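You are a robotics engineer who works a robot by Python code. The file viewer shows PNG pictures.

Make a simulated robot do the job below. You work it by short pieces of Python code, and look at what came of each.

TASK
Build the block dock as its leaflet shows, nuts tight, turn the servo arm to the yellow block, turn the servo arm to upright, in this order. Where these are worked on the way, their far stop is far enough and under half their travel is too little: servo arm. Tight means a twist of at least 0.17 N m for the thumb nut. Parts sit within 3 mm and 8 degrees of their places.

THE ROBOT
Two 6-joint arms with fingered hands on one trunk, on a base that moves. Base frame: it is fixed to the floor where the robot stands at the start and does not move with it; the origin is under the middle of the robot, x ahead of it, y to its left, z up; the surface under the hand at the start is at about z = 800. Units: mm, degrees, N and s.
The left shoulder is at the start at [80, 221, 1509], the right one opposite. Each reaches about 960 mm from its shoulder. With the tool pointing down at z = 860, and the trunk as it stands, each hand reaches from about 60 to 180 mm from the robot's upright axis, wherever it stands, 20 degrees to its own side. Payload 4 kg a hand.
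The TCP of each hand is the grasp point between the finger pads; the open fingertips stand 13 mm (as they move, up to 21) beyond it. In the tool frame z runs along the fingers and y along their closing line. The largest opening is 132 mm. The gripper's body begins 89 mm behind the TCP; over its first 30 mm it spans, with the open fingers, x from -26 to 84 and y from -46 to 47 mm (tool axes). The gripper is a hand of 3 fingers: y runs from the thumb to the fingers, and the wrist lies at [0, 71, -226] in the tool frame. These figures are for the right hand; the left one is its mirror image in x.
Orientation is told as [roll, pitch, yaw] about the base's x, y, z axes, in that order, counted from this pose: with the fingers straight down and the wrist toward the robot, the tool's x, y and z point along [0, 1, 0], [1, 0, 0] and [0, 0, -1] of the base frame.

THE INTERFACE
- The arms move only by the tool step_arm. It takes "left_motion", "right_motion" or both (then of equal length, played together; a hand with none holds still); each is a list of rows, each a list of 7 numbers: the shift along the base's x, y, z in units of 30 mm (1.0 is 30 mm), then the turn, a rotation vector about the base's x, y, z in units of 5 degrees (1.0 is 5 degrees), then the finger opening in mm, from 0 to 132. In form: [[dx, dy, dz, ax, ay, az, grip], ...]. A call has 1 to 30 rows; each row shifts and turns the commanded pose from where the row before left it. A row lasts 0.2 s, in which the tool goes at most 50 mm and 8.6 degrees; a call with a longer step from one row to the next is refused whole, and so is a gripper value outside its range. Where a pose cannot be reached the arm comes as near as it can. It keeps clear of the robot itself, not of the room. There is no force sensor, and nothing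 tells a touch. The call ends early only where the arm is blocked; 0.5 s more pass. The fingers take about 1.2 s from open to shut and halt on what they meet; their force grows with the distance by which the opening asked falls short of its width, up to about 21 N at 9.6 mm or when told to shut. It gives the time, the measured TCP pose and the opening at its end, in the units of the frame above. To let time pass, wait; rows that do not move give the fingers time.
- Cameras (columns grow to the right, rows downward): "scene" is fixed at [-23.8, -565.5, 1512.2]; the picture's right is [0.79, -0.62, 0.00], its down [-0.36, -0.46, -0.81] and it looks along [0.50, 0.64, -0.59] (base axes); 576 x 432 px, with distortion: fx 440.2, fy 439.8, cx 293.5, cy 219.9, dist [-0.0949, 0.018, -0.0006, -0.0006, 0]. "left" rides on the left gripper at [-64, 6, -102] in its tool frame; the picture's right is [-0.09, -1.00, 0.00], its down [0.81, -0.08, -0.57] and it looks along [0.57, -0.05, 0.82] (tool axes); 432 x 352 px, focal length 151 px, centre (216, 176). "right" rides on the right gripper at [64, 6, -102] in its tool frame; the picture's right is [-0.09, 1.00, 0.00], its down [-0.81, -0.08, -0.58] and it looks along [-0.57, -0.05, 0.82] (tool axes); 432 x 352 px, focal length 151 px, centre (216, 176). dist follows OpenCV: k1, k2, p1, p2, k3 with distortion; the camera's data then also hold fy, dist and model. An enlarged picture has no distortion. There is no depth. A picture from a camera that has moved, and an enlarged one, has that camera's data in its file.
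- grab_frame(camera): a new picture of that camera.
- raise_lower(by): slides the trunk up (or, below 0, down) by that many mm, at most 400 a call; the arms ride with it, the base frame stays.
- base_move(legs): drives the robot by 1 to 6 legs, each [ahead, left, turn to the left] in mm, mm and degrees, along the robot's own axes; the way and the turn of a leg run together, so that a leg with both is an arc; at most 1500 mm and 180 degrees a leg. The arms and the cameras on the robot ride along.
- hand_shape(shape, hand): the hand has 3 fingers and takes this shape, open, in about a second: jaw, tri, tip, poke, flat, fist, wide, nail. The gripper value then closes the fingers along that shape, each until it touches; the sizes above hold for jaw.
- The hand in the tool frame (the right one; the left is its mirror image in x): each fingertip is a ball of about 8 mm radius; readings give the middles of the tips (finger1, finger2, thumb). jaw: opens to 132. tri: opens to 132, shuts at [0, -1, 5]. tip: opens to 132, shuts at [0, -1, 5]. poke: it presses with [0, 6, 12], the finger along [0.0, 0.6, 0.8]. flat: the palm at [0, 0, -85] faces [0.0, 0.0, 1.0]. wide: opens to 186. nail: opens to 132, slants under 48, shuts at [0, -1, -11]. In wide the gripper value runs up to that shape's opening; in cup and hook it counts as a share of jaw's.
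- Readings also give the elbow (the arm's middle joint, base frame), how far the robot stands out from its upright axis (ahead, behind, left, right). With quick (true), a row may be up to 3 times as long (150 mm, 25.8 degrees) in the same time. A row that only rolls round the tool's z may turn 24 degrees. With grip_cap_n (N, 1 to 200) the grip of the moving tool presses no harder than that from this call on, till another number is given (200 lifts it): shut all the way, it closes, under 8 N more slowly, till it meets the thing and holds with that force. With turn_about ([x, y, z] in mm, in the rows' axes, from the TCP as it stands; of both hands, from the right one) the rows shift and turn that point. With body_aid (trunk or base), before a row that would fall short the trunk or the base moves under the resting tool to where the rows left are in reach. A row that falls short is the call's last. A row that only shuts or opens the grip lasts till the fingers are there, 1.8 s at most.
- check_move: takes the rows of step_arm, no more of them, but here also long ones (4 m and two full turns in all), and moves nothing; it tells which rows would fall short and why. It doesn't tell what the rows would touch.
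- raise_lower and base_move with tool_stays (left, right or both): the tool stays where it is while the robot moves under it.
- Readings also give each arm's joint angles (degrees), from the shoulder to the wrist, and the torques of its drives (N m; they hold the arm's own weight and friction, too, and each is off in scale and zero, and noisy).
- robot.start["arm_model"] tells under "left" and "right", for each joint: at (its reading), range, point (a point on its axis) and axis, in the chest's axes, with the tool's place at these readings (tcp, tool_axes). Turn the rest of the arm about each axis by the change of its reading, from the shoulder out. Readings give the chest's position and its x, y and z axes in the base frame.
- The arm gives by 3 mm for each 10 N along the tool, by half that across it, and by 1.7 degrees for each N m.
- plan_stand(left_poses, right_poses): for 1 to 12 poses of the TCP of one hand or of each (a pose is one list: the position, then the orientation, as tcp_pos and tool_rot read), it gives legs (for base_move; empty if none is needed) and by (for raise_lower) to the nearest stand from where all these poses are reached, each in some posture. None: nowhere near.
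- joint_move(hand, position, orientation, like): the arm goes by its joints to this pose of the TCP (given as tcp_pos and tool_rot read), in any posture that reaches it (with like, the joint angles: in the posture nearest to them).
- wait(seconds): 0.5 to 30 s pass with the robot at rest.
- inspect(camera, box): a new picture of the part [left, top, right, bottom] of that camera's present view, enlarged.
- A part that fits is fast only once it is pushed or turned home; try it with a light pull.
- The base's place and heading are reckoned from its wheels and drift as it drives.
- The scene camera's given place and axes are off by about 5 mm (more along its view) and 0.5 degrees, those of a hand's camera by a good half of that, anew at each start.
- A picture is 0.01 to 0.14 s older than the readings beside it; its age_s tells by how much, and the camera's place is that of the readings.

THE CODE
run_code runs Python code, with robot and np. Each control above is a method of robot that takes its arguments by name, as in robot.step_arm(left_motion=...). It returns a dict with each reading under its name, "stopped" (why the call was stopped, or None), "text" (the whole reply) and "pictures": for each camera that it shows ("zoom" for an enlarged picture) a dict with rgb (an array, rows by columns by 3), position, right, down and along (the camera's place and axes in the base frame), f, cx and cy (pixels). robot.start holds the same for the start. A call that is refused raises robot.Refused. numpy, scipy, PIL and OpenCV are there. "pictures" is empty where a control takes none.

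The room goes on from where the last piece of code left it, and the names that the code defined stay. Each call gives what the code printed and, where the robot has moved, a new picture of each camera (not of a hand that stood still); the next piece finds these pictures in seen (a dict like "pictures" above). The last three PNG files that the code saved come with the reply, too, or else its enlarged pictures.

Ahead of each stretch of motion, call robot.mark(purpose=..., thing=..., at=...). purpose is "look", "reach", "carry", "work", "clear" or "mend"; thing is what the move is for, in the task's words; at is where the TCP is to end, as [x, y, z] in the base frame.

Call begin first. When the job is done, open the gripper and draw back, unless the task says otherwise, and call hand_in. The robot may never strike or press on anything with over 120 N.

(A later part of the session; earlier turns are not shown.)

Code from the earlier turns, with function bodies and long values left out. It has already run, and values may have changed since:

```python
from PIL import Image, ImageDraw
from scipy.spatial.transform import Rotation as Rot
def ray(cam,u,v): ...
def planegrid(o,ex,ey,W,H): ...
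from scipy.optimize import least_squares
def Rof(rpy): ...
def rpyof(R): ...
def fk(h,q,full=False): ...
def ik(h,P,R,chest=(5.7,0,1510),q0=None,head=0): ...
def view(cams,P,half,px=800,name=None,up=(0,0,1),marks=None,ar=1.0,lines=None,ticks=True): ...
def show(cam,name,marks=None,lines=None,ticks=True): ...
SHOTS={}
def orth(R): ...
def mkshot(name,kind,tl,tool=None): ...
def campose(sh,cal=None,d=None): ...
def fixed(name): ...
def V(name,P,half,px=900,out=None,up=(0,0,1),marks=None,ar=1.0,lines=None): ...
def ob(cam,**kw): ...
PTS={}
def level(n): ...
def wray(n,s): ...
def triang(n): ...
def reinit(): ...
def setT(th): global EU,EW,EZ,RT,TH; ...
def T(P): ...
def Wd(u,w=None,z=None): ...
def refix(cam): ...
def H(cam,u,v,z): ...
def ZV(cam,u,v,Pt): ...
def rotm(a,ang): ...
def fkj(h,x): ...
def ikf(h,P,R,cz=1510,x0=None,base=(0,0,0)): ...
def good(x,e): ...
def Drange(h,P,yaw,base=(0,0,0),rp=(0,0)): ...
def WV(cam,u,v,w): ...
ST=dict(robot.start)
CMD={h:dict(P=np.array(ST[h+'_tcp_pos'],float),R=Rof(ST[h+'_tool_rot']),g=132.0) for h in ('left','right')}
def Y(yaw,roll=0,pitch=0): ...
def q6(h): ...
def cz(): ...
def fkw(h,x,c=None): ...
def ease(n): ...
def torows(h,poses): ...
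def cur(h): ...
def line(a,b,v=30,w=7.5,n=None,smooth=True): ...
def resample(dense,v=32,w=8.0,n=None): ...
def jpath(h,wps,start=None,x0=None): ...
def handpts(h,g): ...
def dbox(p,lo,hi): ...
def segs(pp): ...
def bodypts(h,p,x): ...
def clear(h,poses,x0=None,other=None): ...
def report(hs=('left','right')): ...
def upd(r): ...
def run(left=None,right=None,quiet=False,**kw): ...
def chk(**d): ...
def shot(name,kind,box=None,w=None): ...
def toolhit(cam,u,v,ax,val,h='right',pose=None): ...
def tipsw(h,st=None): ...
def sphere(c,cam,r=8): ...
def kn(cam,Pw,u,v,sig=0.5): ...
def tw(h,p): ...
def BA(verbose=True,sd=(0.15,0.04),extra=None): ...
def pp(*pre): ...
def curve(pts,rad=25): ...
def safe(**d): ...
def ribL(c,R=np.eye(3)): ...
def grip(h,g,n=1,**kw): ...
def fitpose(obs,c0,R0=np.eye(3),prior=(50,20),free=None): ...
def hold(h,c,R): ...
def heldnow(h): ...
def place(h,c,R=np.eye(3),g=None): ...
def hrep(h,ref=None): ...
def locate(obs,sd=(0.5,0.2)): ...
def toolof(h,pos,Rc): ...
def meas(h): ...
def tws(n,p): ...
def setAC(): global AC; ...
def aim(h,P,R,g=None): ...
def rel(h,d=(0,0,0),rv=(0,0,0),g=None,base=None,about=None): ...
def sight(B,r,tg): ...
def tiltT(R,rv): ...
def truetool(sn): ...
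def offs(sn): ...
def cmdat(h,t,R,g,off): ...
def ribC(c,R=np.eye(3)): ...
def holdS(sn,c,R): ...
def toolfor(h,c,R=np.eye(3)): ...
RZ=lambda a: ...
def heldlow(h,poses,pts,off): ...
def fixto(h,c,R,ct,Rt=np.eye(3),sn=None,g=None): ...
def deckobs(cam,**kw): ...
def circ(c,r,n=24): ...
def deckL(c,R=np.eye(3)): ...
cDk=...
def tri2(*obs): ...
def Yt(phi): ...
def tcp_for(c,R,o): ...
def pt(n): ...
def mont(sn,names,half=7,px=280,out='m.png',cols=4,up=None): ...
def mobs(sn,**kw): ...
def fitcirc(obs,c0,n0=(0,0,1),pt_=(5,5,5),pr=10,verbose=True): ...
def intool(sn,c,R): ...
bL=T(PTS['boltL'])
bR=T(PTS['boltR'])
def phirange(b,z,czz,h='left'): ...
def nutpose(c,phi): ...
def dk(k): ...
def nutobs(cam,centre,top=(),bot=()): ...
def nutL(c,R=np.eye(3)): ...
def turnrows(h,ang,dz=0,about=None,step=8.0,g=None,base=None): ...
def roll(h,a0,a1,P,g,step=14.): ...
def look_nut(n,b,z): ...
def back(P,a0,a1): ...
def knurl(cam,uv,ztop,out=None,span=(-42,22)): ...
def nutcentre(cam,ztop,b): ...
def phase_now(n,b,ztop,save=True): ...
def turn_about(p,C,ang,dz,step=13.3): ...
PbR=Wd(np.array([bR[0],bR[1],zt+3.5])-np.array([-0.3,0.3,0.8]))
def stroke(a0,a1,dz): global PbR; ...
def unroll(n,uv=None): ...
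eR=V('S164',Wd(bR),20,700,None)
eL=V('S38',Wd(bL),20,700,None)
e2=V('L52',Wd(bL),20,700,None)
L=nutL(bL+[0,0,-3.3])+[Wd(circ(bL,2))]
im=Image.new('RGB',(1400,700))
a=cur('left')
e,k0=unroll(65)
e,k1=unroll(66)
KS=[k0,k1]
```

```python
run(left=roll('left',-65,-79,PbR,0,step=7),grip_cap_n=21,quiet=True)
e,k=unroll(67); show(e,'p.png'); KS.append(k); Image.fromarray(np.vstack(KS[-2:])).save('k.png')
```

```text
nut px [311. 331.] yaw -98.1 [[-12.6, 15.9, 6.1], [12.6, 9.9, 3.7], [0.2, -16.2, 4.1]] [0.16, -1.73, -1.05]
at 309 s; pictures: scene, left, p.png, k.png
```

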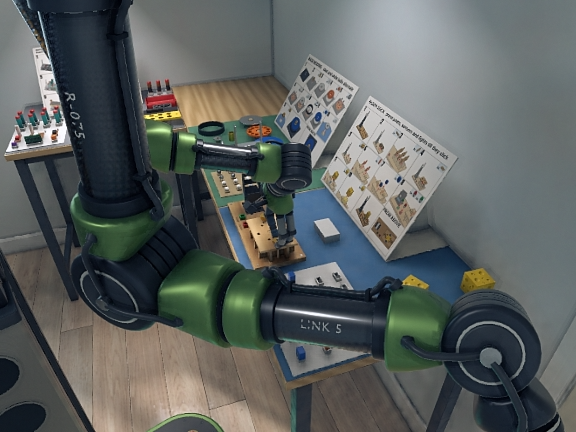

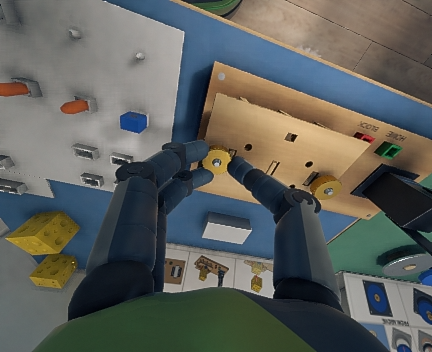

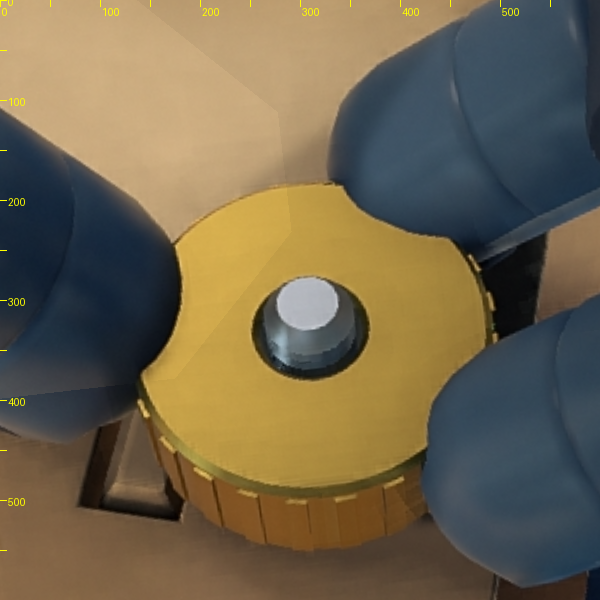

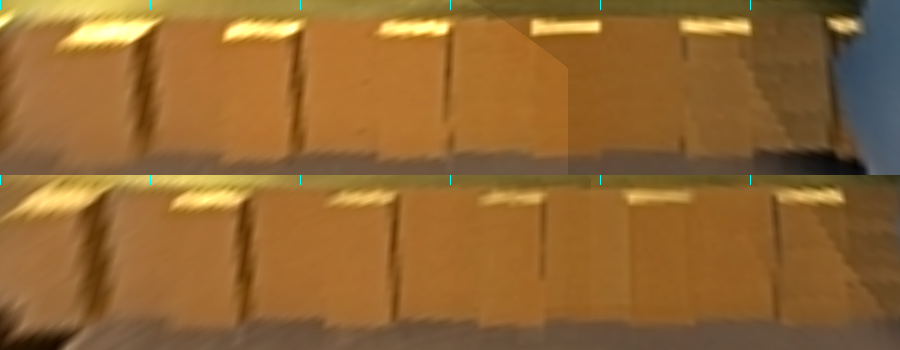

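```python
def feas(h,t,czz):
    ok=[]
    for phi in range(-180,180,5):
        x,e=ikf(h,Wd(t),Yt(phi),czz)
        if good(x,e): ok.append(phi)
    rs=[]
    for p_ in ok:
        if rs and p_-rs[-1][1]==5: rs[-1][1]=p_
        else: rs.append([p_,p_])
    return rs
for czz in (1584,1520,1440):
    for h in ('left','right'):
        print(czz,h,'pin1',feas(h,[-113,410,830],czz),'pin4',feas(h,[43,410,830],czz),'h1',feas(h,[-335,419,890],czz),'h3',feas(h,[-274,419,890],czz),'sock',feas(h,[-440,362,850],czz))
mont('L50',[pt('pin1')-[0,0,12] if False else np.array([-113.2,410.45,822.])],half=20,px=600,cols=1,up=(0,0,1))
e=V('L50',Wd([-113.2,410.45,822.]),20,700,None); e2=V('L63',Wd([-113.2,410.45,822.]),20,700,None)
def postL(t,R=np.eye(3),prof=((2.9,0),(5,-6),(5,-24))): return [Wd(circ([0,0,z],r,32)@R.T+t) for r,z in prof]
L=postL(np.array([-113.2,410.45,834.6]))
e2=V('L55',Wd([-113.2,410.45,822.]),20,700,None)
im=Image.new('RGB',(1400,700)); im.paste(show(e,None,lines=L),(0,0)); im.paste(show(V('L49',Wd([-113.2,410.45,822.]),20,700,None),None,lines=L),(700,0)); im.save('n.png')
```

```text
1584 left pin1 [[-180, -40], [5, 155], [170, 175]] pin4 [[-180, -130], [65, 140], [155, 175]] h1 [[-180, -175], [-160, 175]] h3 [[-165, -10], [25, 175]] sock [[-180, -160], [-140, 175]]
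1584 right pin1 [[-180, -140], [-125, 175]] pin4 [[-180, -160], [-145, 175]] h1 [[-170, -125], [-110, -65]] h3 [[-180, -130], [-110, -25], [140, 175]] sock []
1520 left pin1 [[-180, -35], [0, 155], [170, 175]] pin4 [[-180, -70], [0, 135], [155, 175]] h1 [[-180, -175], [-155, -45], [75, 175]] h3 [[-165, -55], [65, 175]] sock [[-180, -160], [-140, -15], [75, 175]]
1520 right pin1 [[-180, -140], [-125, 15], [85, 175]] pin4 [[-180, -160], [-145, -20], [75, 175]] h1 [[-180, -125], [-110, -25], [150, 175]] h3 [[-180, -130], [-110, 35], [85, 175]] sock []
1440 left pin1 [[-180, -80], [50, 155], [175, 175]] pin4 [[-180, -85], [20, 135], [155, 175]] h1 [[-180, -180], [-155, -65], [95, 175]] h3 [[-165, -75], [85, 175]] sock [[-180, -160], [-140, -45], [100, 175]]
1440 right pin1 [[-180, -140], [-120, -20], [115, 175]] pin4 [[-180, -160], [-145, -45], [100, 175]] h1 [[-180, -130], [-105, 25], [100, 175]] h3 [[-180, -130], [-110, -5], [125, 175]] sock [[-165, -120], [-100, -55]]
at 309 s; pictures: m.png, n.png
```

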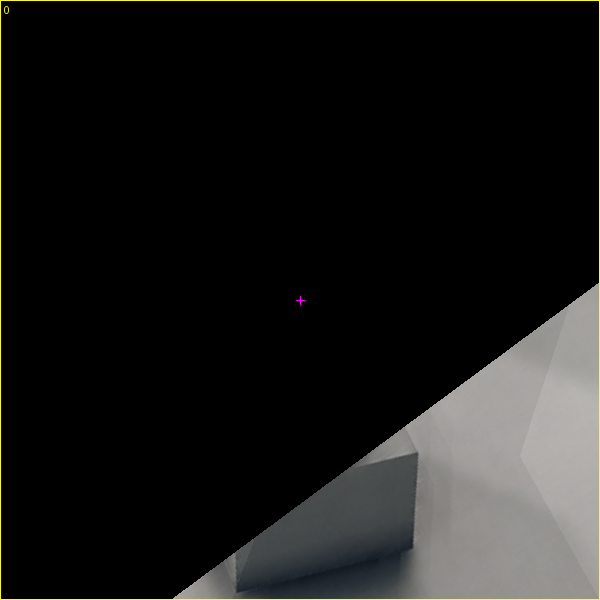

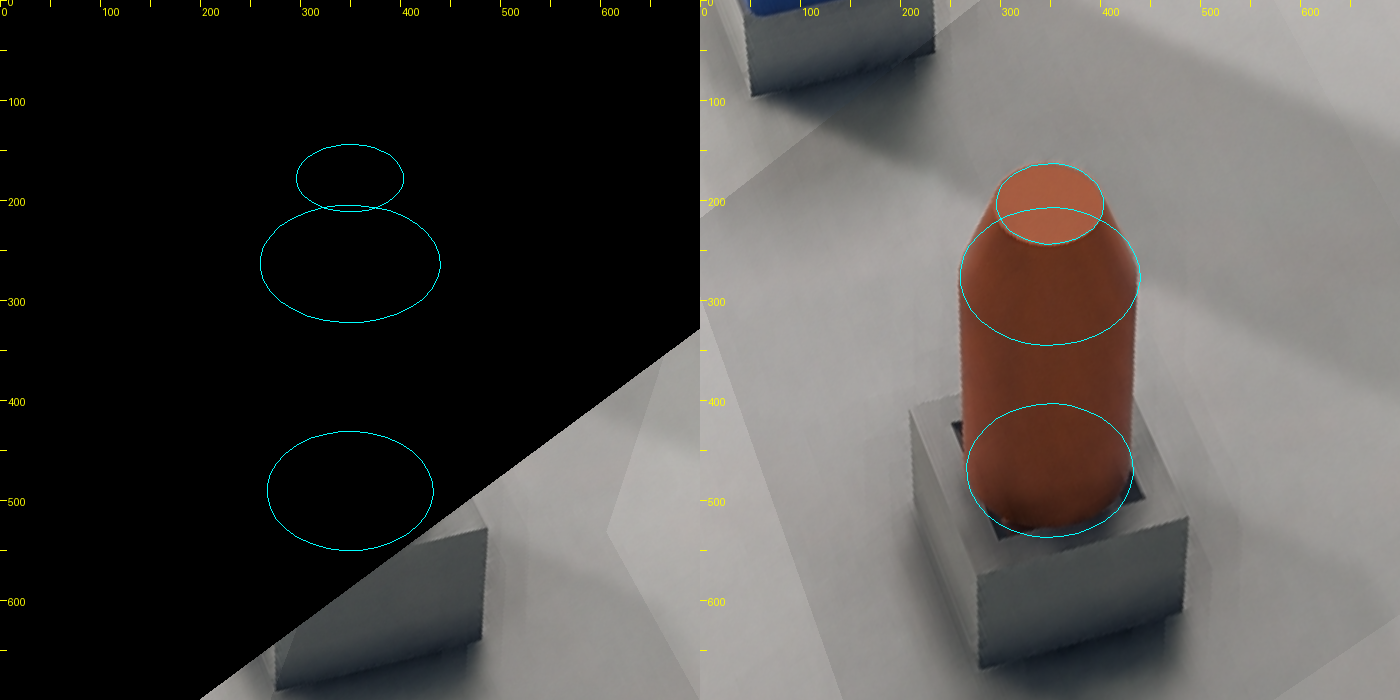

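```python
a=cur('left'); p0=(a[0],a[1],40.); p1=(a[0]+[0,0,32],Yt(-82),40.)
offL=np.array([-0.3,-1.0,0.3])
p2=cmdat('left',[-113.2,410.45,872],Yt(-120),40,offL)
mid=cmdat('left',[-170,410,905],Yt(-105),40,offL)
path=resample(curve([p0,p1,mid,p2],[18,40]),v=28)
clear('left',path); print(np.array([T(p[0]) for p in path]).round(0))
if safe(left=[p0]+path):
    robot.mark(purpose='clear',thing='second thumb nut',at=p1[0].round(0).tolist())
    run(left=[p0],quiet=True)
    robot.mark(purpose='reach',thing='first orange post',at=Wd([-113.2,410.45,830]).round(0).tolist())
    run(left=path)
    r=upd(robot.hand_shape(shape='tip',hand='left')); CMD['left']['g']=132.
    print(r['left_fingertips'],r['left_finger_gap'],r['left_shape'])
```

```text
left 9 rows {'servo': 160, 'leaf': 212, 'low': 858, 'arm': 200} end q [-45.   9.  67. -41. -77. -83.]  []
[[-250.  405.  880.]
 [-247.  405.  897.]
 [-226.  407.  904.]
 [-203.  408.  904.]
 [-179.  410.  901.]
 [-157.  411.  895.]
 [-135.  411.  885.]
 [-120.  411.  876.]
 [-113.  411.  872.]]
left T [-113.99  412.44  871.51] err [-1.09  0.99 -0.19] [-0.23 -0.18 -0.67] rot [-0.1, -0.3, -139.7] gap 40.0 cz 1583.3 t 312.2
[[-12.0, 73.3, 6.7], [12.5, 72.2, 5.3], [-0.5, -73.0, 5.5]] 130.8 tip
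at 313 s; pictures: scene, left
```

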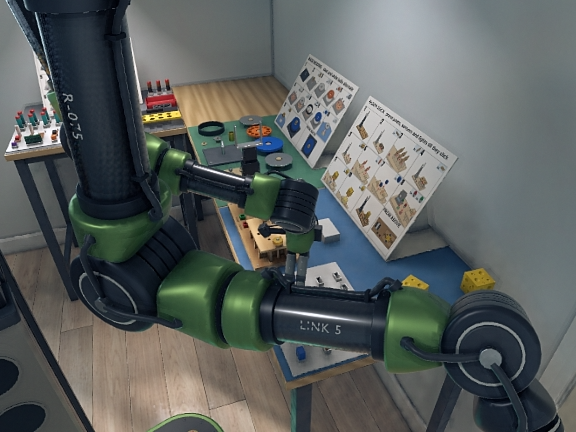

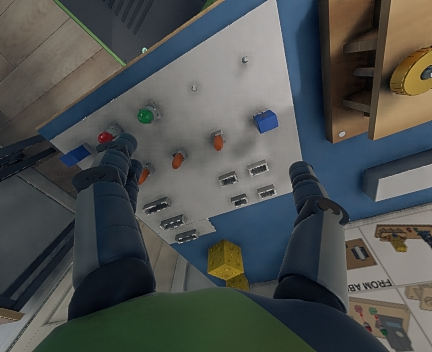

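```python
shot('L68','left')
a=cur('left'); b=cmdat('left',[-113.2,410.45,853],Yt(-120),22,offL)
path=line(a,b,n=5)
run(left=path)
print(ST['left_fingertips'])
shot('L69','left'); P,Rt=truetool('L69')
e=V('L69',P+Rt@[0,0,8],45,900,'p.png',up=Rt[:,0])
mont('L69',['pin1','pin2','pin3','rv_pp','rv_pm'],half=10,px=260,cols=5)
```

```text
left T [-114.61  411.68  853.01] err [-1.71  0.23  0.31] [-0.33  0.04 -0.52] rot [-0.2, -0.2, -139.6] gap 36.8 cz 1583.3 t 314.7
[[-12.4, 28.2, 5.9], [11.9, 28.1, 6.0], [-0.1, -27.5, 5.2]]
at 315 s; pictures: scene, left, p.png, m.png
```

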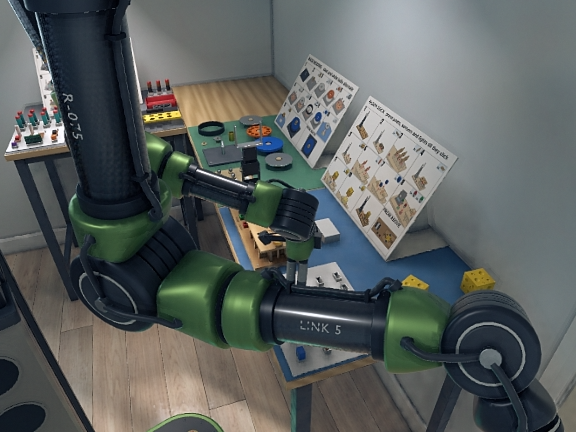

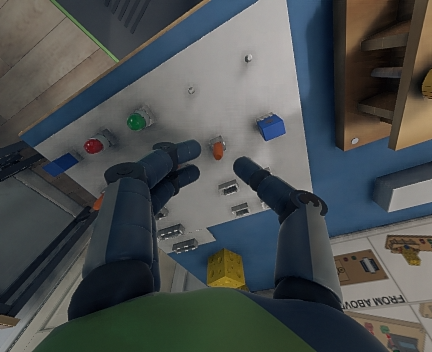

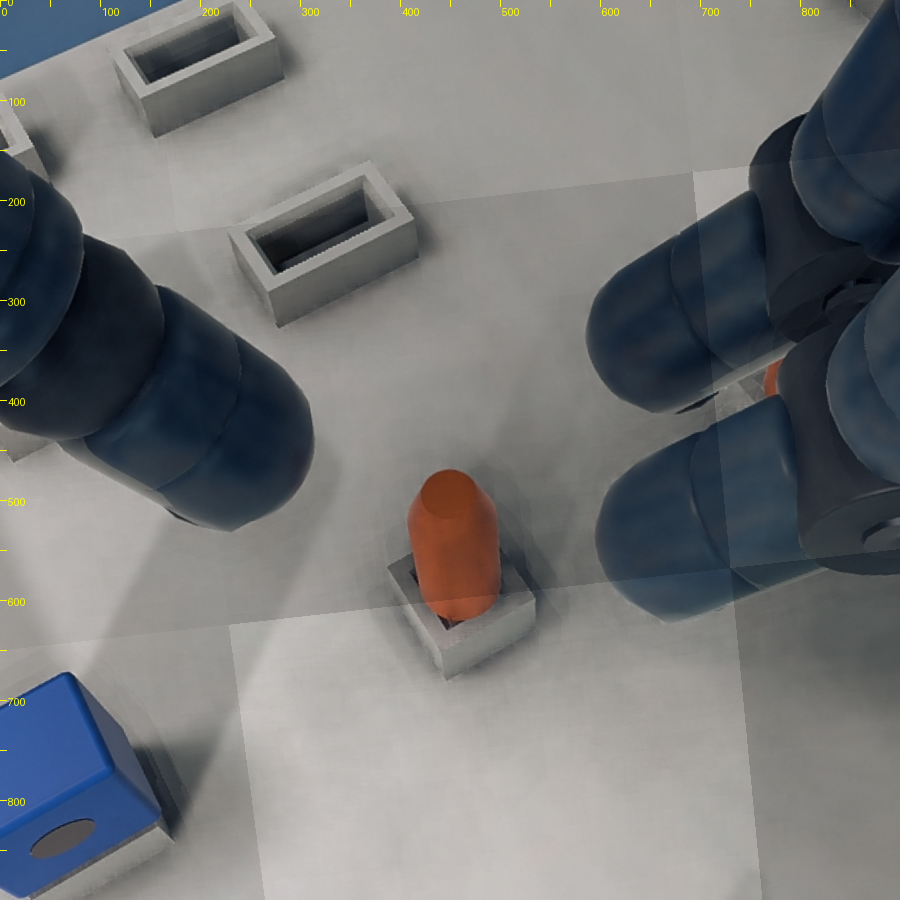

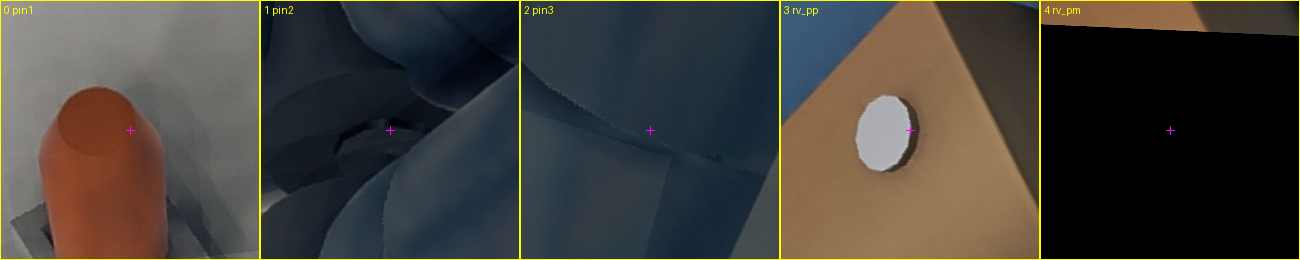

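```python
locate(mobs('L69',c0=(97,121),c3=(884,133)),sd=(1.5,0.15)); o69=offs('L69')
def fingercaps(g1,g2,gt):
    # spheres along the three distal links (tool frame); g* = y of the tips
    out=[]
    for x,y,s,z in ((-12,g1,1,5.5),(12,g2,1,5.5),(0,-gt,-1,4.7)):
        for t in np.linspace(0,1,6): out.append([x,y+s*19*t,z-10*t,8+2.5*t])
        for t in np.linspace(0,1,5)[1:]: out.append([x,y+s*(19+21*t),z-10-39*t,10.5])
    return np.array(out)
def cyld(p,c,r,z0,z1):
    dr=np.hypot(p[:,0]-c[0],p[:,1]-c[1])-r; dz=np.maximum(p[:,2]-z1,z0-p[:,2])
    return np.where((dr<0)&(dz<0),np.maximum(dr,dz),np.hypot(np.maximum(dr,0),np.maximum(dz,0)))
def postclear(hole,phi,others,xo=-6,ztcp=874.0):
    R=RT.T@Yt(phi); c=dk(hole); P=np.array([c[0],c[1],ztcp])-R@np.array([xo,0,0]); res=[]
    for caps in (fingercaps(10,7,10),fingercaps(15,15,15),fingercaps(19,19,19)):
        p=caps[:,:3]@R.T+P; r=caps[:,3]
        dn=min((cyld(p,b,12.2,855,867.6)-r).min() for b in (bL,bR)); db=min((cyld(p,b,3,855,870.6)-r).min() for b in (bL,bR))
        dp=min([(cyld(p,dk(o),5,855,877.7)-r).min() for o in others]+[99]); res.append(min(dn,db,dp))
    return min(res)
for hole,oth in (('h2',[]),('h1',[]),('h1',['h2']),('h2',['h1']),('h3',[]),('h4',[]),('h3',['h4']),('h4',['h3'])):
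    print(hole,oth,' '.join('%d:%.0f'%(ph,postclear(hole,ph,oth)) for ph in range(-180,180,10) if postclear(hole,ph,oth)>2))
```

```text
located L69 [-2.32 -0.88  0.02  0.   -0.06  0.15] res [0.07, 0.06]
L69 true TCP [-112.71  409.99  852.5 ] off [ 0.19 -1.46 -0.2 ] rot off [-0.32  0.07 -0.68]
h2 [] -180:9 -170:7 -160:3 140:2 150:4 160:6 170:8
h1 [] -150:3 -140:5 -130:7 -120:9 -110:6 -100:3
h1 ['h2'] -120:5 -110:6 -100:3
h2 ['h1'] 140:2 150:4
h3 [] -30:3 -20:5 -10:7 0:9 10:7 20:4
h4 [] 30:4 40:6 50:8 60:10 70:8 80:4
h3 ['h4'] -30:3
h4 ['h3'] 60:5 70:7 80:4
at 315 s; pictures: none, as the robot has not moved
```

```python
def postclear(hole,phi,others,xo=-6,ztcp=874.5,op=16.5):
    R=RT.T@Yt(phi); c=dk(hole); P=np.array([c[0],c[1],ztcp])-R@np.array([xo,0,0]); res=[]
    for caps in (fingercaps(10,7,10) if xo<0 else fingercaps(7,10,10),fingercaps(13,13,13),fingercaps(op,op,op)):
        p=caps[:,:3]@R.T+P; r=caps[:,3]
        dn=min((cyld(p,b,12.2,855,867.6)-r).min() for b in (bL,bR)); db=min((cyld(p,b,3,855,870.6)-r).min() for b in (bL,bR))
        dp=min([(cyld(p,dk(o),5,855,877.7)-r).min() for o in others]+[99]); res.append(min(dn,db,dp))
    return min(res)
for xo in (-6,6):
  for hole,oth in (('h2',[]),('h1',[]),('h1',['h2']),('h2',['h1']),('h3',[]),('h4',[]),('h3',['h4']),('h4',['h3'])):
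    print(xo,hole,oth,' '.join('%d:%.1f'%(ph,postclear(hole,ph,oth,xo)) for ph in range(-180,180,5) if postclear(hole,ph,oth,xo)>2))
for hn in ('h1','h2','h3','h4'): print(hn,feas('left',dk(hn)+[0,0,20],1584),feas('left',dk(hn)+[0,0,45],1584))
for pn in ('pin1','pin2','pin3','pin4'): print(pn,feas('left',T(PTS[pn])-[0,0,3],1584))
```

```text
-6 h2 [] -180:9.5 -175:8.1 -170:6.7 -165:5.0 -160:3.3 140:2.2 145:3.2 150:4.2 155:5.2 160:6.2 165:7.2 170:8.2 175:9.2
-6 h1 [] -155:2.4 -150:3.4 -145:4.4 -140:5.4 -135:6.4 -130:7.4 -125:8.4 -120:9.2 -115:8.0 -110:6.6 -105:5.0 -100:3.4
-6 h1 ['h2'] -125:3.0 -120:4.6 -115:6.0 -110:6.6 -105:5.0 -100:3.4
-6 h2 ['h1'] 140:2.2 145:3.2 150:4.2 155:2.8
-6 h3 [] -35:2.4 -30:3.4 -25:4.5 -20:5.5 -15:6.5 -10:7.5 -5:8.4 0:9.4 5:8.5 10:7.0 15:5.5 20:3.8 25:2.2
-6 h4 [] 25:2.7 30:3.7 35:4.7 40:5.7 45:6.8 50:7.8 55:8.7 60:9.7 65:9.0 70:7.6 75:6.1 80:4.4 85:2.7
-6 h3 ['h4'] -35:2.4 -30:3.4 -25:2.8
-6 h4 ['h3'] 55:3.0 60:4.6 65:6.0 70:7.2 75:6.1 80:4.4 85:2.7
6 h2 [] -85:2.8 -80:4.5 -75:6.2 -70:7.7 -65:9.1 -60:9.5 -55:8.5 -50:7.6 -45:6.6 -40:5.5 -35:4.5 -30:3.5 -25:2.5
6 h1 [] -25:2.0 -20:3.7 -15:5.4 -10:6.9 -5:8.3 0:9.2 5:8.2 10:7.2 15:6.2 20:5.2 25:4.2 30:3.2 35:2.2
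6 h1 ['h2'] 25:2.8 30:3.2 35:2.2
6 h2 ['h1'] -85:2.8 -80:4.5 -75:6.2 -70:7.2 -65:6.0 -60:4.6 -55:3.0
6 h3 [] 100:3.5 105:5.2 110:6.8 115:8.2 120:9.4 125:8.6 130:7.6 135:6.7 140:5.6 145:4.6 150:3.6 155:2.6
6 h4 [] -180:9.7 -175:9.2 -170:8.2 -165:7.2 -160:6.2 -155:5.2 -150:4.2 -145:3.2 -140:2.2 160:3.6 165:5.3 170:6.9 175:8.4
6 h3 ['h4'] 100:3.5 105:5.2 110:6.8 115:6.0 120:4.6 125:3.0
6 h4 ['h3'] -155:2.8 -150:4.2 -145:3.2 -140:2.2
Traceback (most recent call last):
  File "code145", line 11, in <module>
    for hn in ('h1','h2','h3','h4'): print(hn,feas('left',dk(hn)+[0,0,20],1584),feas('left',dk(hn)+[0,0,45],1584))
                                              ~~~~^^^^^^^^^^^^^^^^^^^^^^^^^^^^^
  File "code141", line 5, in feas
    x,e=ikf(h,Wd(t),Yt(phi),czz)
              ~~^^^
  File "code14", line 10, in Wd
    def Wd(u,w=None,z=None): return (np.array(u,float) if w is None else np.array([u,w,z],float))@RT.T
                                    ~~~~~~~~~~~~~~~~~~~~~~~~~~~~~~~~~~~~~~~~~~~~~~~~~~~~~~~~~~~~~^~~~~
ValueError: matmul: Input operand 1 has a mismatch in its core dimension 0, with gufunc signature (n?,k),(k,m?)->(n?,m?) (size 3 is different from 6)
at 315 s; pictures: none, as the robot has not moved
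```

```python
p1T=T(PTS['pin1']); R=Yt(-120)
tg=np.array([p1T[0],p1T[1],831.6])-T(R@np.array([-6,-0.3,0]))
a=cur('left'); b=cmdat('left',tg,R,22,o69)
m=(np.r_[b[0][:2],a[0][2]-7],R,22.)
run(left=[((a[0]+m[0])/2+[0,0,1.5],R,22.),m]+line(m,b,n=3))
print(ST['left_fingertips'])
def handview(n,half=28,zc=8,box=[160,105,275,205],px=700,lines=None):
    shot('L%d'%n,'left',box); P,Rt=truetool('L%d'%n); return V('L%d'%n,P+Rt@[-3,0,zc],half,px,None,up=Rt[:,0])
def toolL(n,c,R=np.eye(3),prof=((2.9,0),(5,-6),(5,-23),(3,-23),(3,-31))):
    P,Rt=truetool('L%d'%n); return [(circ([0,0,-z],r,32)@R.T+c)@Rt.T+P for r,z in prof]
e=handview(70); show(e,'p.png',lines=toolL(70,np.array([-6,-0.3,-3.0]))[:3])
```

```text
left T [-110.84  418.11  832.41] err [-0.71  1.18  0.61] [-0.26 -0.02 -0.54] rot [-0.2, -0.2, -139.6] gap 22.5 cz 1583.7 t 316.4
[[-11.7, 18.7, 6.1], [11.6, 19.0, 4.3], [-0.1, -18.7, 4.1]]
at 316 s; pictures: scene, left, p.png
```

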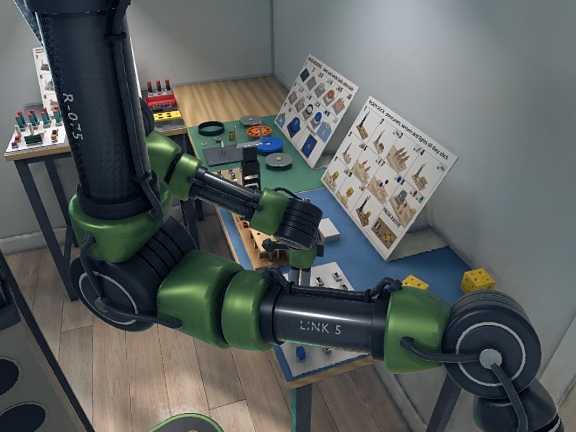

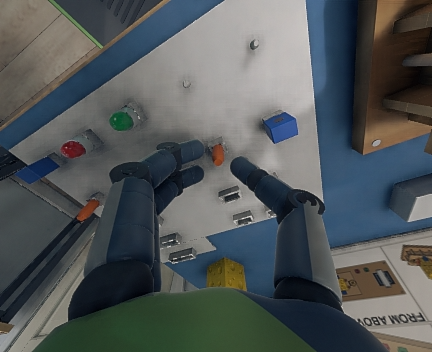

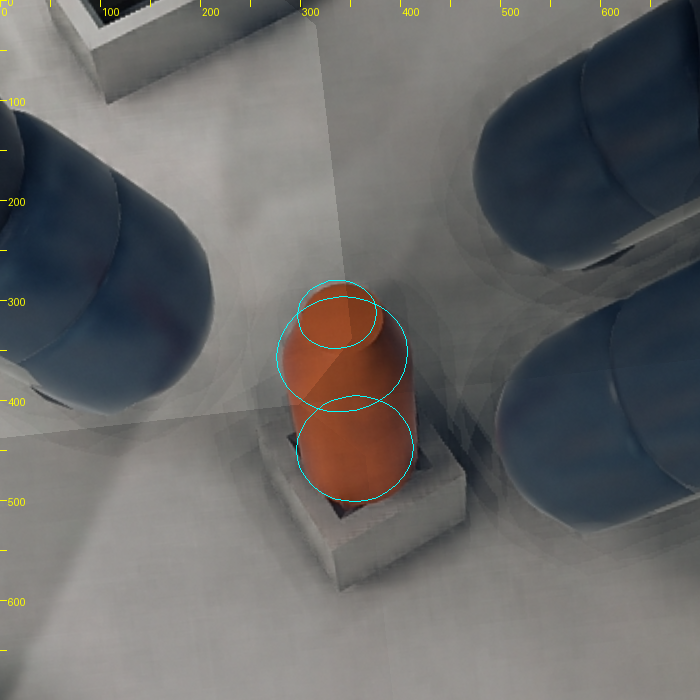

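```python
a=cur('left')
r=run(left=[(a[0],a[1],0.),(a[0],a[1],0.)],grip_cap_n=14,quiet=True); print(ST['left_finger_gap'],ST['left_fingertips'])
e=handview(71); show(e,'p.png',lines=toolL(71,np.array([-6,-0.3,-3.0]))[:3])
```

```text
4.2 [[-12.3, 9.5, 4.9], [11.7, 2.5, 2.8], [0.1, -7.9, 2.6]]
at 318 s; pictures: scene, left, p.png
```

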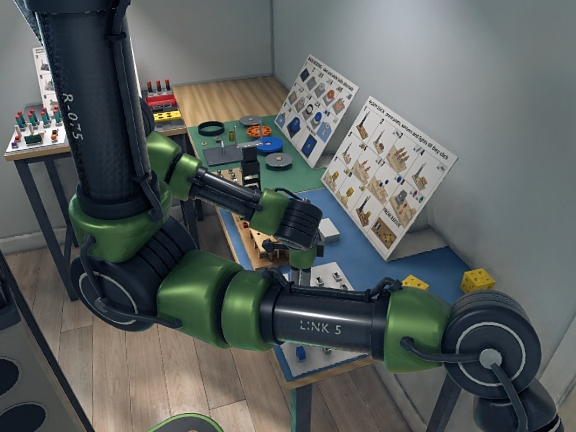

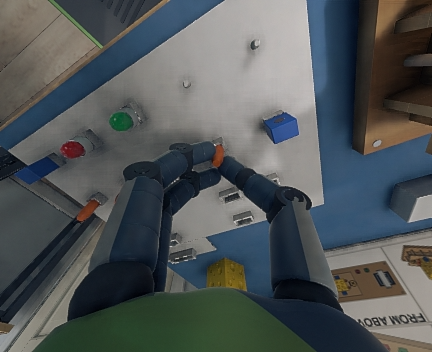

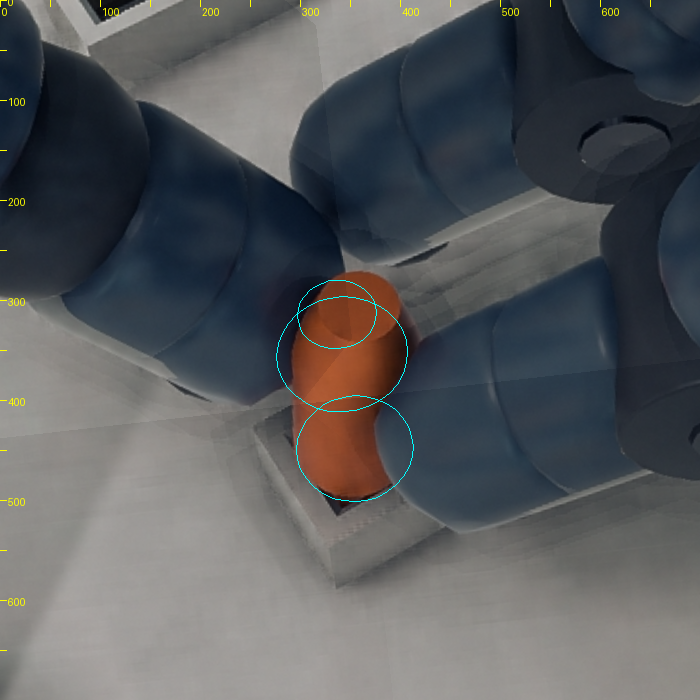

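```python
h1=np.array(dk('h1'),float); print(h1)
a=cur('left'); R=Yt(-120)
offL=np.array([-0.5,-1.5,0.5])
tg=np.array([h1[0],h1[1],890.])-T(R@np.array([-6,0,0]))
b=cmdat('left',tg,R,0,offL)
up1=(a[0]+[0,0,6],R,0.); up2=(a[0]+[0,0,15],R,0.)
w1=(a[0]+Wd([-8,0,70]),R,0.); w2=(b[0]+Wd([40,0,22]),R,0.)
path=[up1,up2]+resample(curve([up2,w1,w2,b],[45,30]),v=30)[1:]
print(np.array([T(p[0]) for p in path]).round(0)); clear('left',path); print(safe(left=path))
```

```text
[-334.88758792  418.79042373  854.5318163 ]
[[-110.  417.  838.]
 [-110.  417.  847.]
 [-117.  417.  877.]
 [-136.  418.  897.]
 [-163.  419.  904.]
 [-192.  421.  906.]
 [-220.  422.  907.]
 [-248.  423.  909.]
 [-276.  425.  910.]
 [-304.  425.  903.]
 [-323.  425.  894.]
 [-331.  425.  890.]]
left 12 rows {'servo': 79, 'leaf': 200, 'low': 824, 'arm': 201} end q [ -14.    3.   77.  -37.  -60. -112.]  []
True
at 318 s; pictures: scene
```

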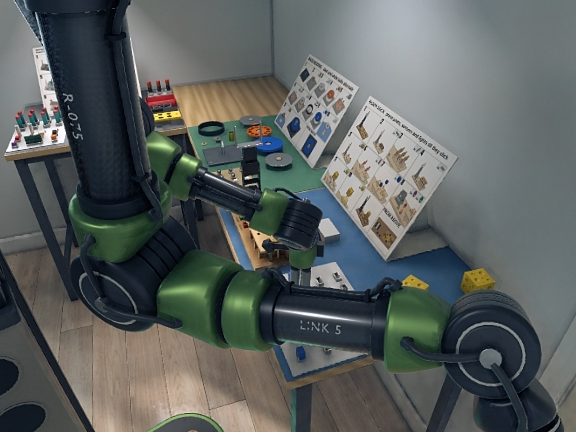

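```python
robot.mark(purpose='carry',thing='first orange post',at=Wd(tg-[0,0,16]).round(0).tolist())
run(left=path); print(ST['left_fingertips'])
def both(nl,ns,c,half=24,px=700,lines=None,new=True):
    if new: shot('L%d'%nl,'left'); shot('S%d'%ns,'scene',[235,190,320,280])
    P,Rt=truetool('L%d'%nl)
    e1=V('L%d'%nl,Wd(c),half,px,None,up=Rt[:,0]); e2=V('S%d'%ns,Wd(c),half,px,None)
    im=Image.new('RGB',(2*px,px)); im.paste(show(e1,None,lines=lines),(0,0)); im.paste(show(e2,None,lines=lines),(px,0)); im.save('n.png'); return e1,e2
e1,e2=both(72,42,h1+[0,0,20])
mont('L72',['boltL','boltR','sockR','sockG','rv_pm',dk('h1'),dk('h2'),dk('h3'),dk('h4'),dk('sm')],half=9,px=260,cols=5)
```

```text
left T [-332.98  425.64  890.91] err [-1.59  0.15  1.41] [-0.33 -0.16 -0.63] rot [-0.2, -0.3, -139.6] gap 2.6 cz 1582.6 t 321.0
[[-12.3, 9.5, 4.9], [12.0, 1.2, 1.9], [0.0, -8.0, 2.1]]
at 321 s; pictures: scene, left, n.png, m.png
```

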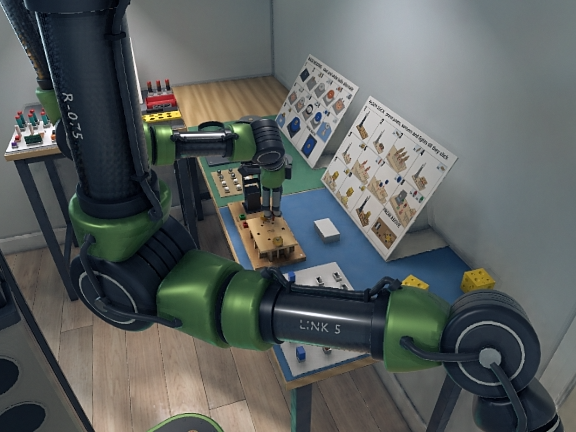

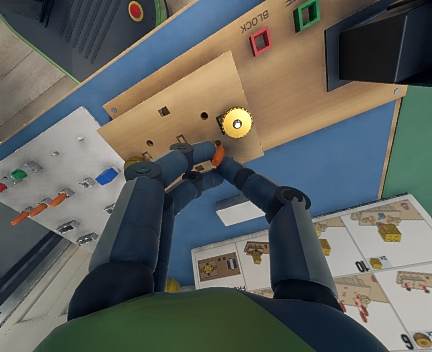

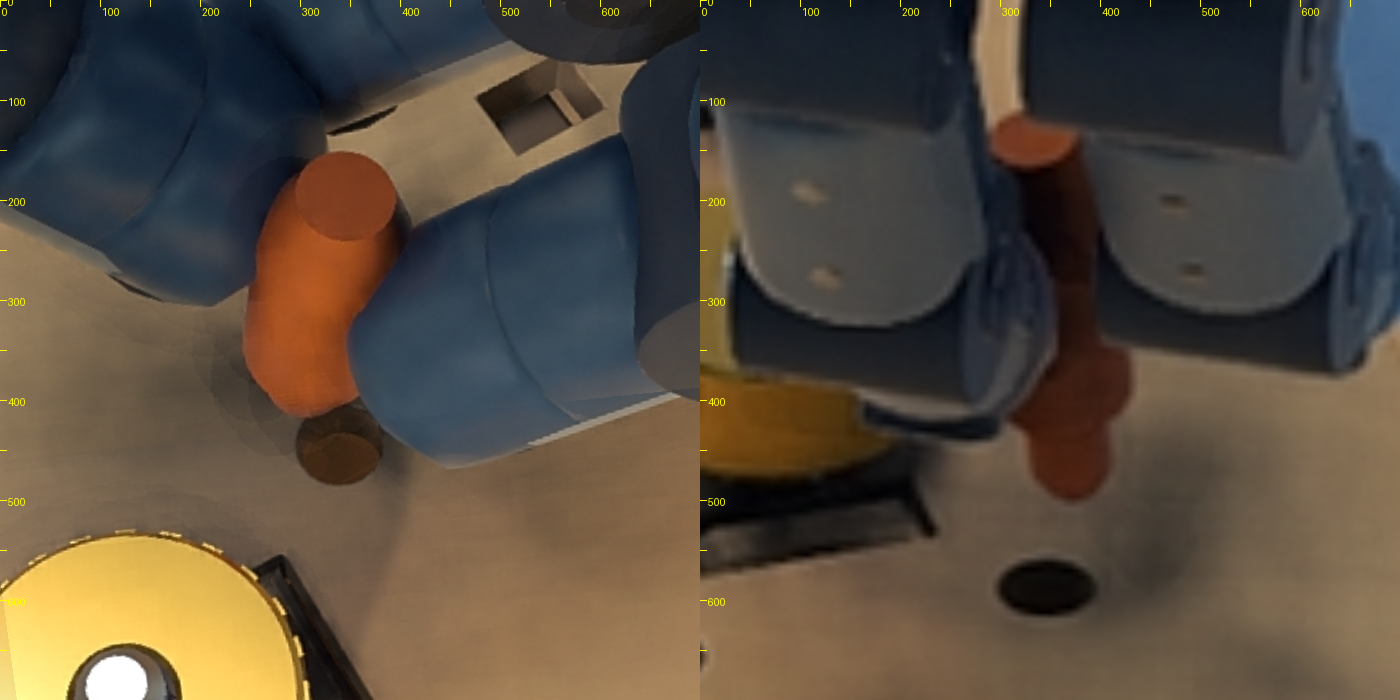

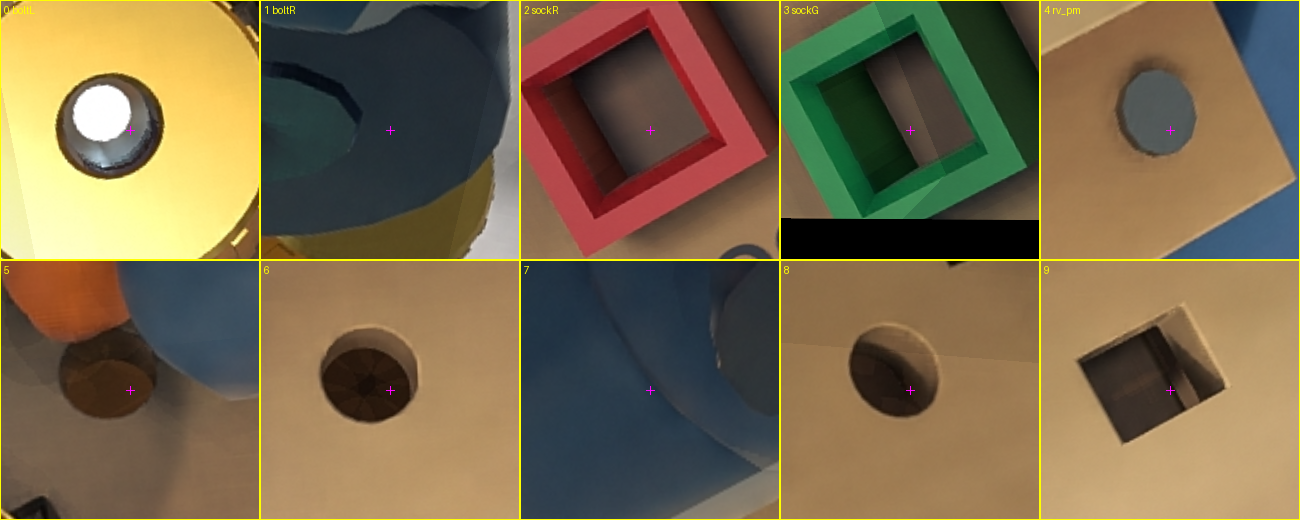

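```python
locate(mobs('L72',c0=(101,113),c2=(625,116),c3=(889,116),c4=(1156,112)),sd=(1.5,0.2)); o72=offs('L72')
HOLE={}
for n,(c,u,v,nm) in zip(('h1','h2','h4','sm'),mobs('L72',c5=(108,374),c6=(369,375),c8=(894,370),c9=(1153,373))):
    q=H(refix(c),u,v,dk(n)[2]); print(n,q.round(2),(q-np.array(dk(n))).round(2))
print('scene h1',(H(e2,1047-700,588,h1[2])-h1).round(2))
POST=np.array([(0,2.9),(6,5),(23,5),(23.01,2.8),(30,2.8),(31,1.9)])
def fitrev(obs,c0,prof,n0=(0,0,1),pr=15,verbose=True):
    """axisymmetric part: c0 top centre (table), axis up. obs: (cam,u,v,kind): kind a number s = centre on the axis at depth s; (s0,s1) = outline point of that stretch"""
    S=np.arange(0,prof[-1,0]+1e-6,0.1); Rr=np.interp(S,prof[:,0],prof[:,1]); th=np.linspace(0,2*np.pi,120,endpoint=False)
    rs=[(T(refix(c)['position']),T(ray(refix(c),u,v)),k,0.2 if SHOTS[c['shot']]['kind']=='scene' else 0.1) for c,u,v,k in obs]
    def pose(x): return c0+x[:3],Rot.from_rotvec(np.radians([x[3],x[4],0])).as_matrix()
    def f(x):
        c,R=pose(x); n=R[:,2]; out=[]
        for p,d,k,s in rs:
            d=d/np.linalg.norm(d)
            if np.isscalar(k): out+=list(np.cross(c-n*k-p,d)/s)
            else:
                m=(S>=k[0])&(S<=k[1]); C=c[None]-S[m,None]*n[None]; q=p[None]+d[None]*(((C-p)@n)/(d@n))[:,None]-C
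                dd=np.linalg.norm(q,axis=1)-Rr[m]; i=np.argmin(dd); e_=q[i]/np.linalg.norm(q[i]); t_=np.cross(n,e_); nn=np.cross(t_,d); nn/=np.linalg.norm(nn)
                out.append(dd[i]*abs(nn@e_)/s)
        return np.r_[out,x[:3]/6,x[3:]/pr]
    s=least_squares(f,np.zeros(5),loss='soft_l1',f_scale=2,diff_step=1e-3,x_scale=1); c,R=pose(s.x); sd=np.sqrt(np.diag(np.linalg.pinv(s.jac.T@s.jac)))
    if verbose: print('top',c.round(2),'tilt',s.x[3:].round(1),'tip',(c-R[:,2]*prof[-1,0]).round(2),'sd',sd.round(2),'rms',np.sqrt(np.mean(s.fun[:-5]**2)).round(2))
    return c,R
def revL(c,R,prof): return [Wd(circ([0,0,-s],r,32)@R.T+c) for s,r in prof]
obs=[(e1,346,196,0),(e2,333,140,0),(e1,245,330,(6,23)),(e1,255,262,(6,23)),(e1,305,417,(20,31)),(e2,329,450,(23.1,30)),(e2,411,450,(23.1,30)),(e2,372,501,(28,31)),(e2,432,380,(20,23))]
cP,RP=fitrev(obs,h1+[0,0,39],POST); intool('L72',cP,RP)
_=both(72,42,h1+[0,0,20],lines=revL(cP,RP,POST)+[Wd(circ(h1,3.3))],new=False)
```

```text
located L72 [-2.   -1.33 -0.34 -0.05  0.12  0.1 ] res [0.25, 0.05, 0.18, 0.08]
L72 true TCP [-331.91  423.8   890.49] off [-0.53 -1.68  0.99] rot off [-0.22 -0.04 -0.65]
h1 [-334.67  418.7   854.53] [ 0.22 -0.09  0.  ]
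h2 [-334.72  390.59  854.64] [ 0.17 -0.2   0.  ]
h4 [-274.27  390.63  854.87] [ 0.23 -0.15  0.  ]
sm [-304.44  372.58  854.82] [ 0.25 -0.2   0.  ]
scene h1 [ 0.12 -0.25  0.  ]
top [-332.99  417.43  893.59] tilt [6.1 5.1] tip [-335.74  420.74  862.89] sd [0.1  0.13 0.18 0.33 0.38] rms 1.04
in tool [-6.04  2.33 -3.07] axis [-2.8  7.6]
at 321 s; pictures: n.png
```

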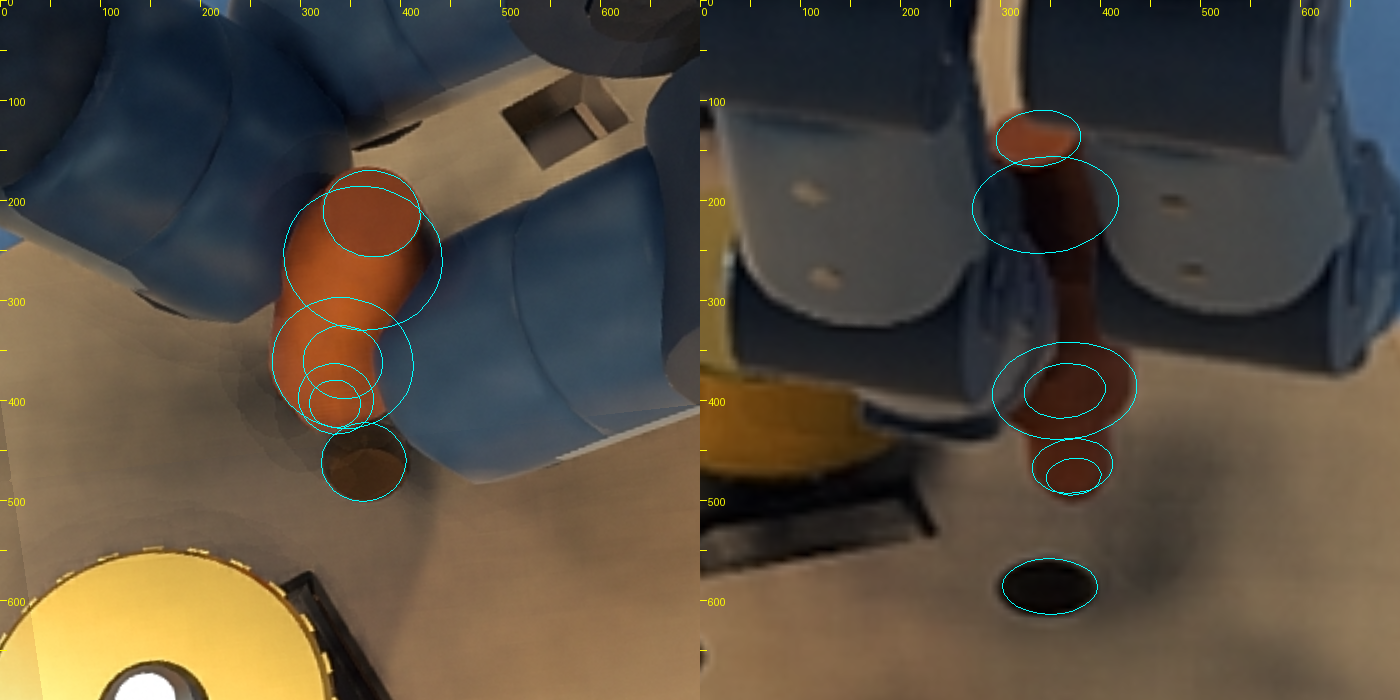

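```python
cDk=cDk+[0.2,-0.17,0]; h1=np.array(dk('h1'),float); print(h1)
def moveheld(h,sn,c,R,ct,Rt_=np.eye(3),g=None,full=False):
    """commanded pose taking the point c (table) with axis R[:,2] to ct with the axis upright (or the whole frame to Rt_)"""
    if full: dR=Rt_@R.T
    else:
        ax=np.cross(R[:,2],Rt_[:,2]); dR=Rot.from_rotvec(ax/max(np.linalg.norm(ax),1e-9)*np.arcsin(min(1,np.linalg.norm(ax)))).as_matrix()
    dW=RT@dR@RT.T; P,Rt=truetool(sn); a=cur(h)
    Pn=Wd(ct)+dW@(P-Wd(c)); return (a[0]+Pn-P,dW@a[1],a[2] if g is None else float(g))
a=cur('left'); b=moveheld('left','L72',cP-31*RP[:,2],RP,h1+[0,0,2.2])
path=line(a,b,n=3); clear('left',path)
run(left=path)
e1,e2=both(73,43,h1+[0,0,16])
mont('L73',['boltL','sockR','sockG','rv_pm',dk('h2'),dk('h4'),dk('sm')],half=11,px=260,cols=4)
```

```text
[-334.68758792  418.62042373  854.5318163 ]
left 3 rows {'servo': 68, 'leaf': 211, 'low': 869, 'arm': 298} end q [ -11.    7.   72.  -30.  -63. -119.]  []
left T [-332.9   425.73  883.44] err [-0.12 -0.58  0.35] [-0.18  0.01 -0.6 ] rot [-2.9, -7.6, -139.4] gap 1.9 cz 1582.6 t 322.1
at 322 s; pictures: scene, left, n.png, m.png
```

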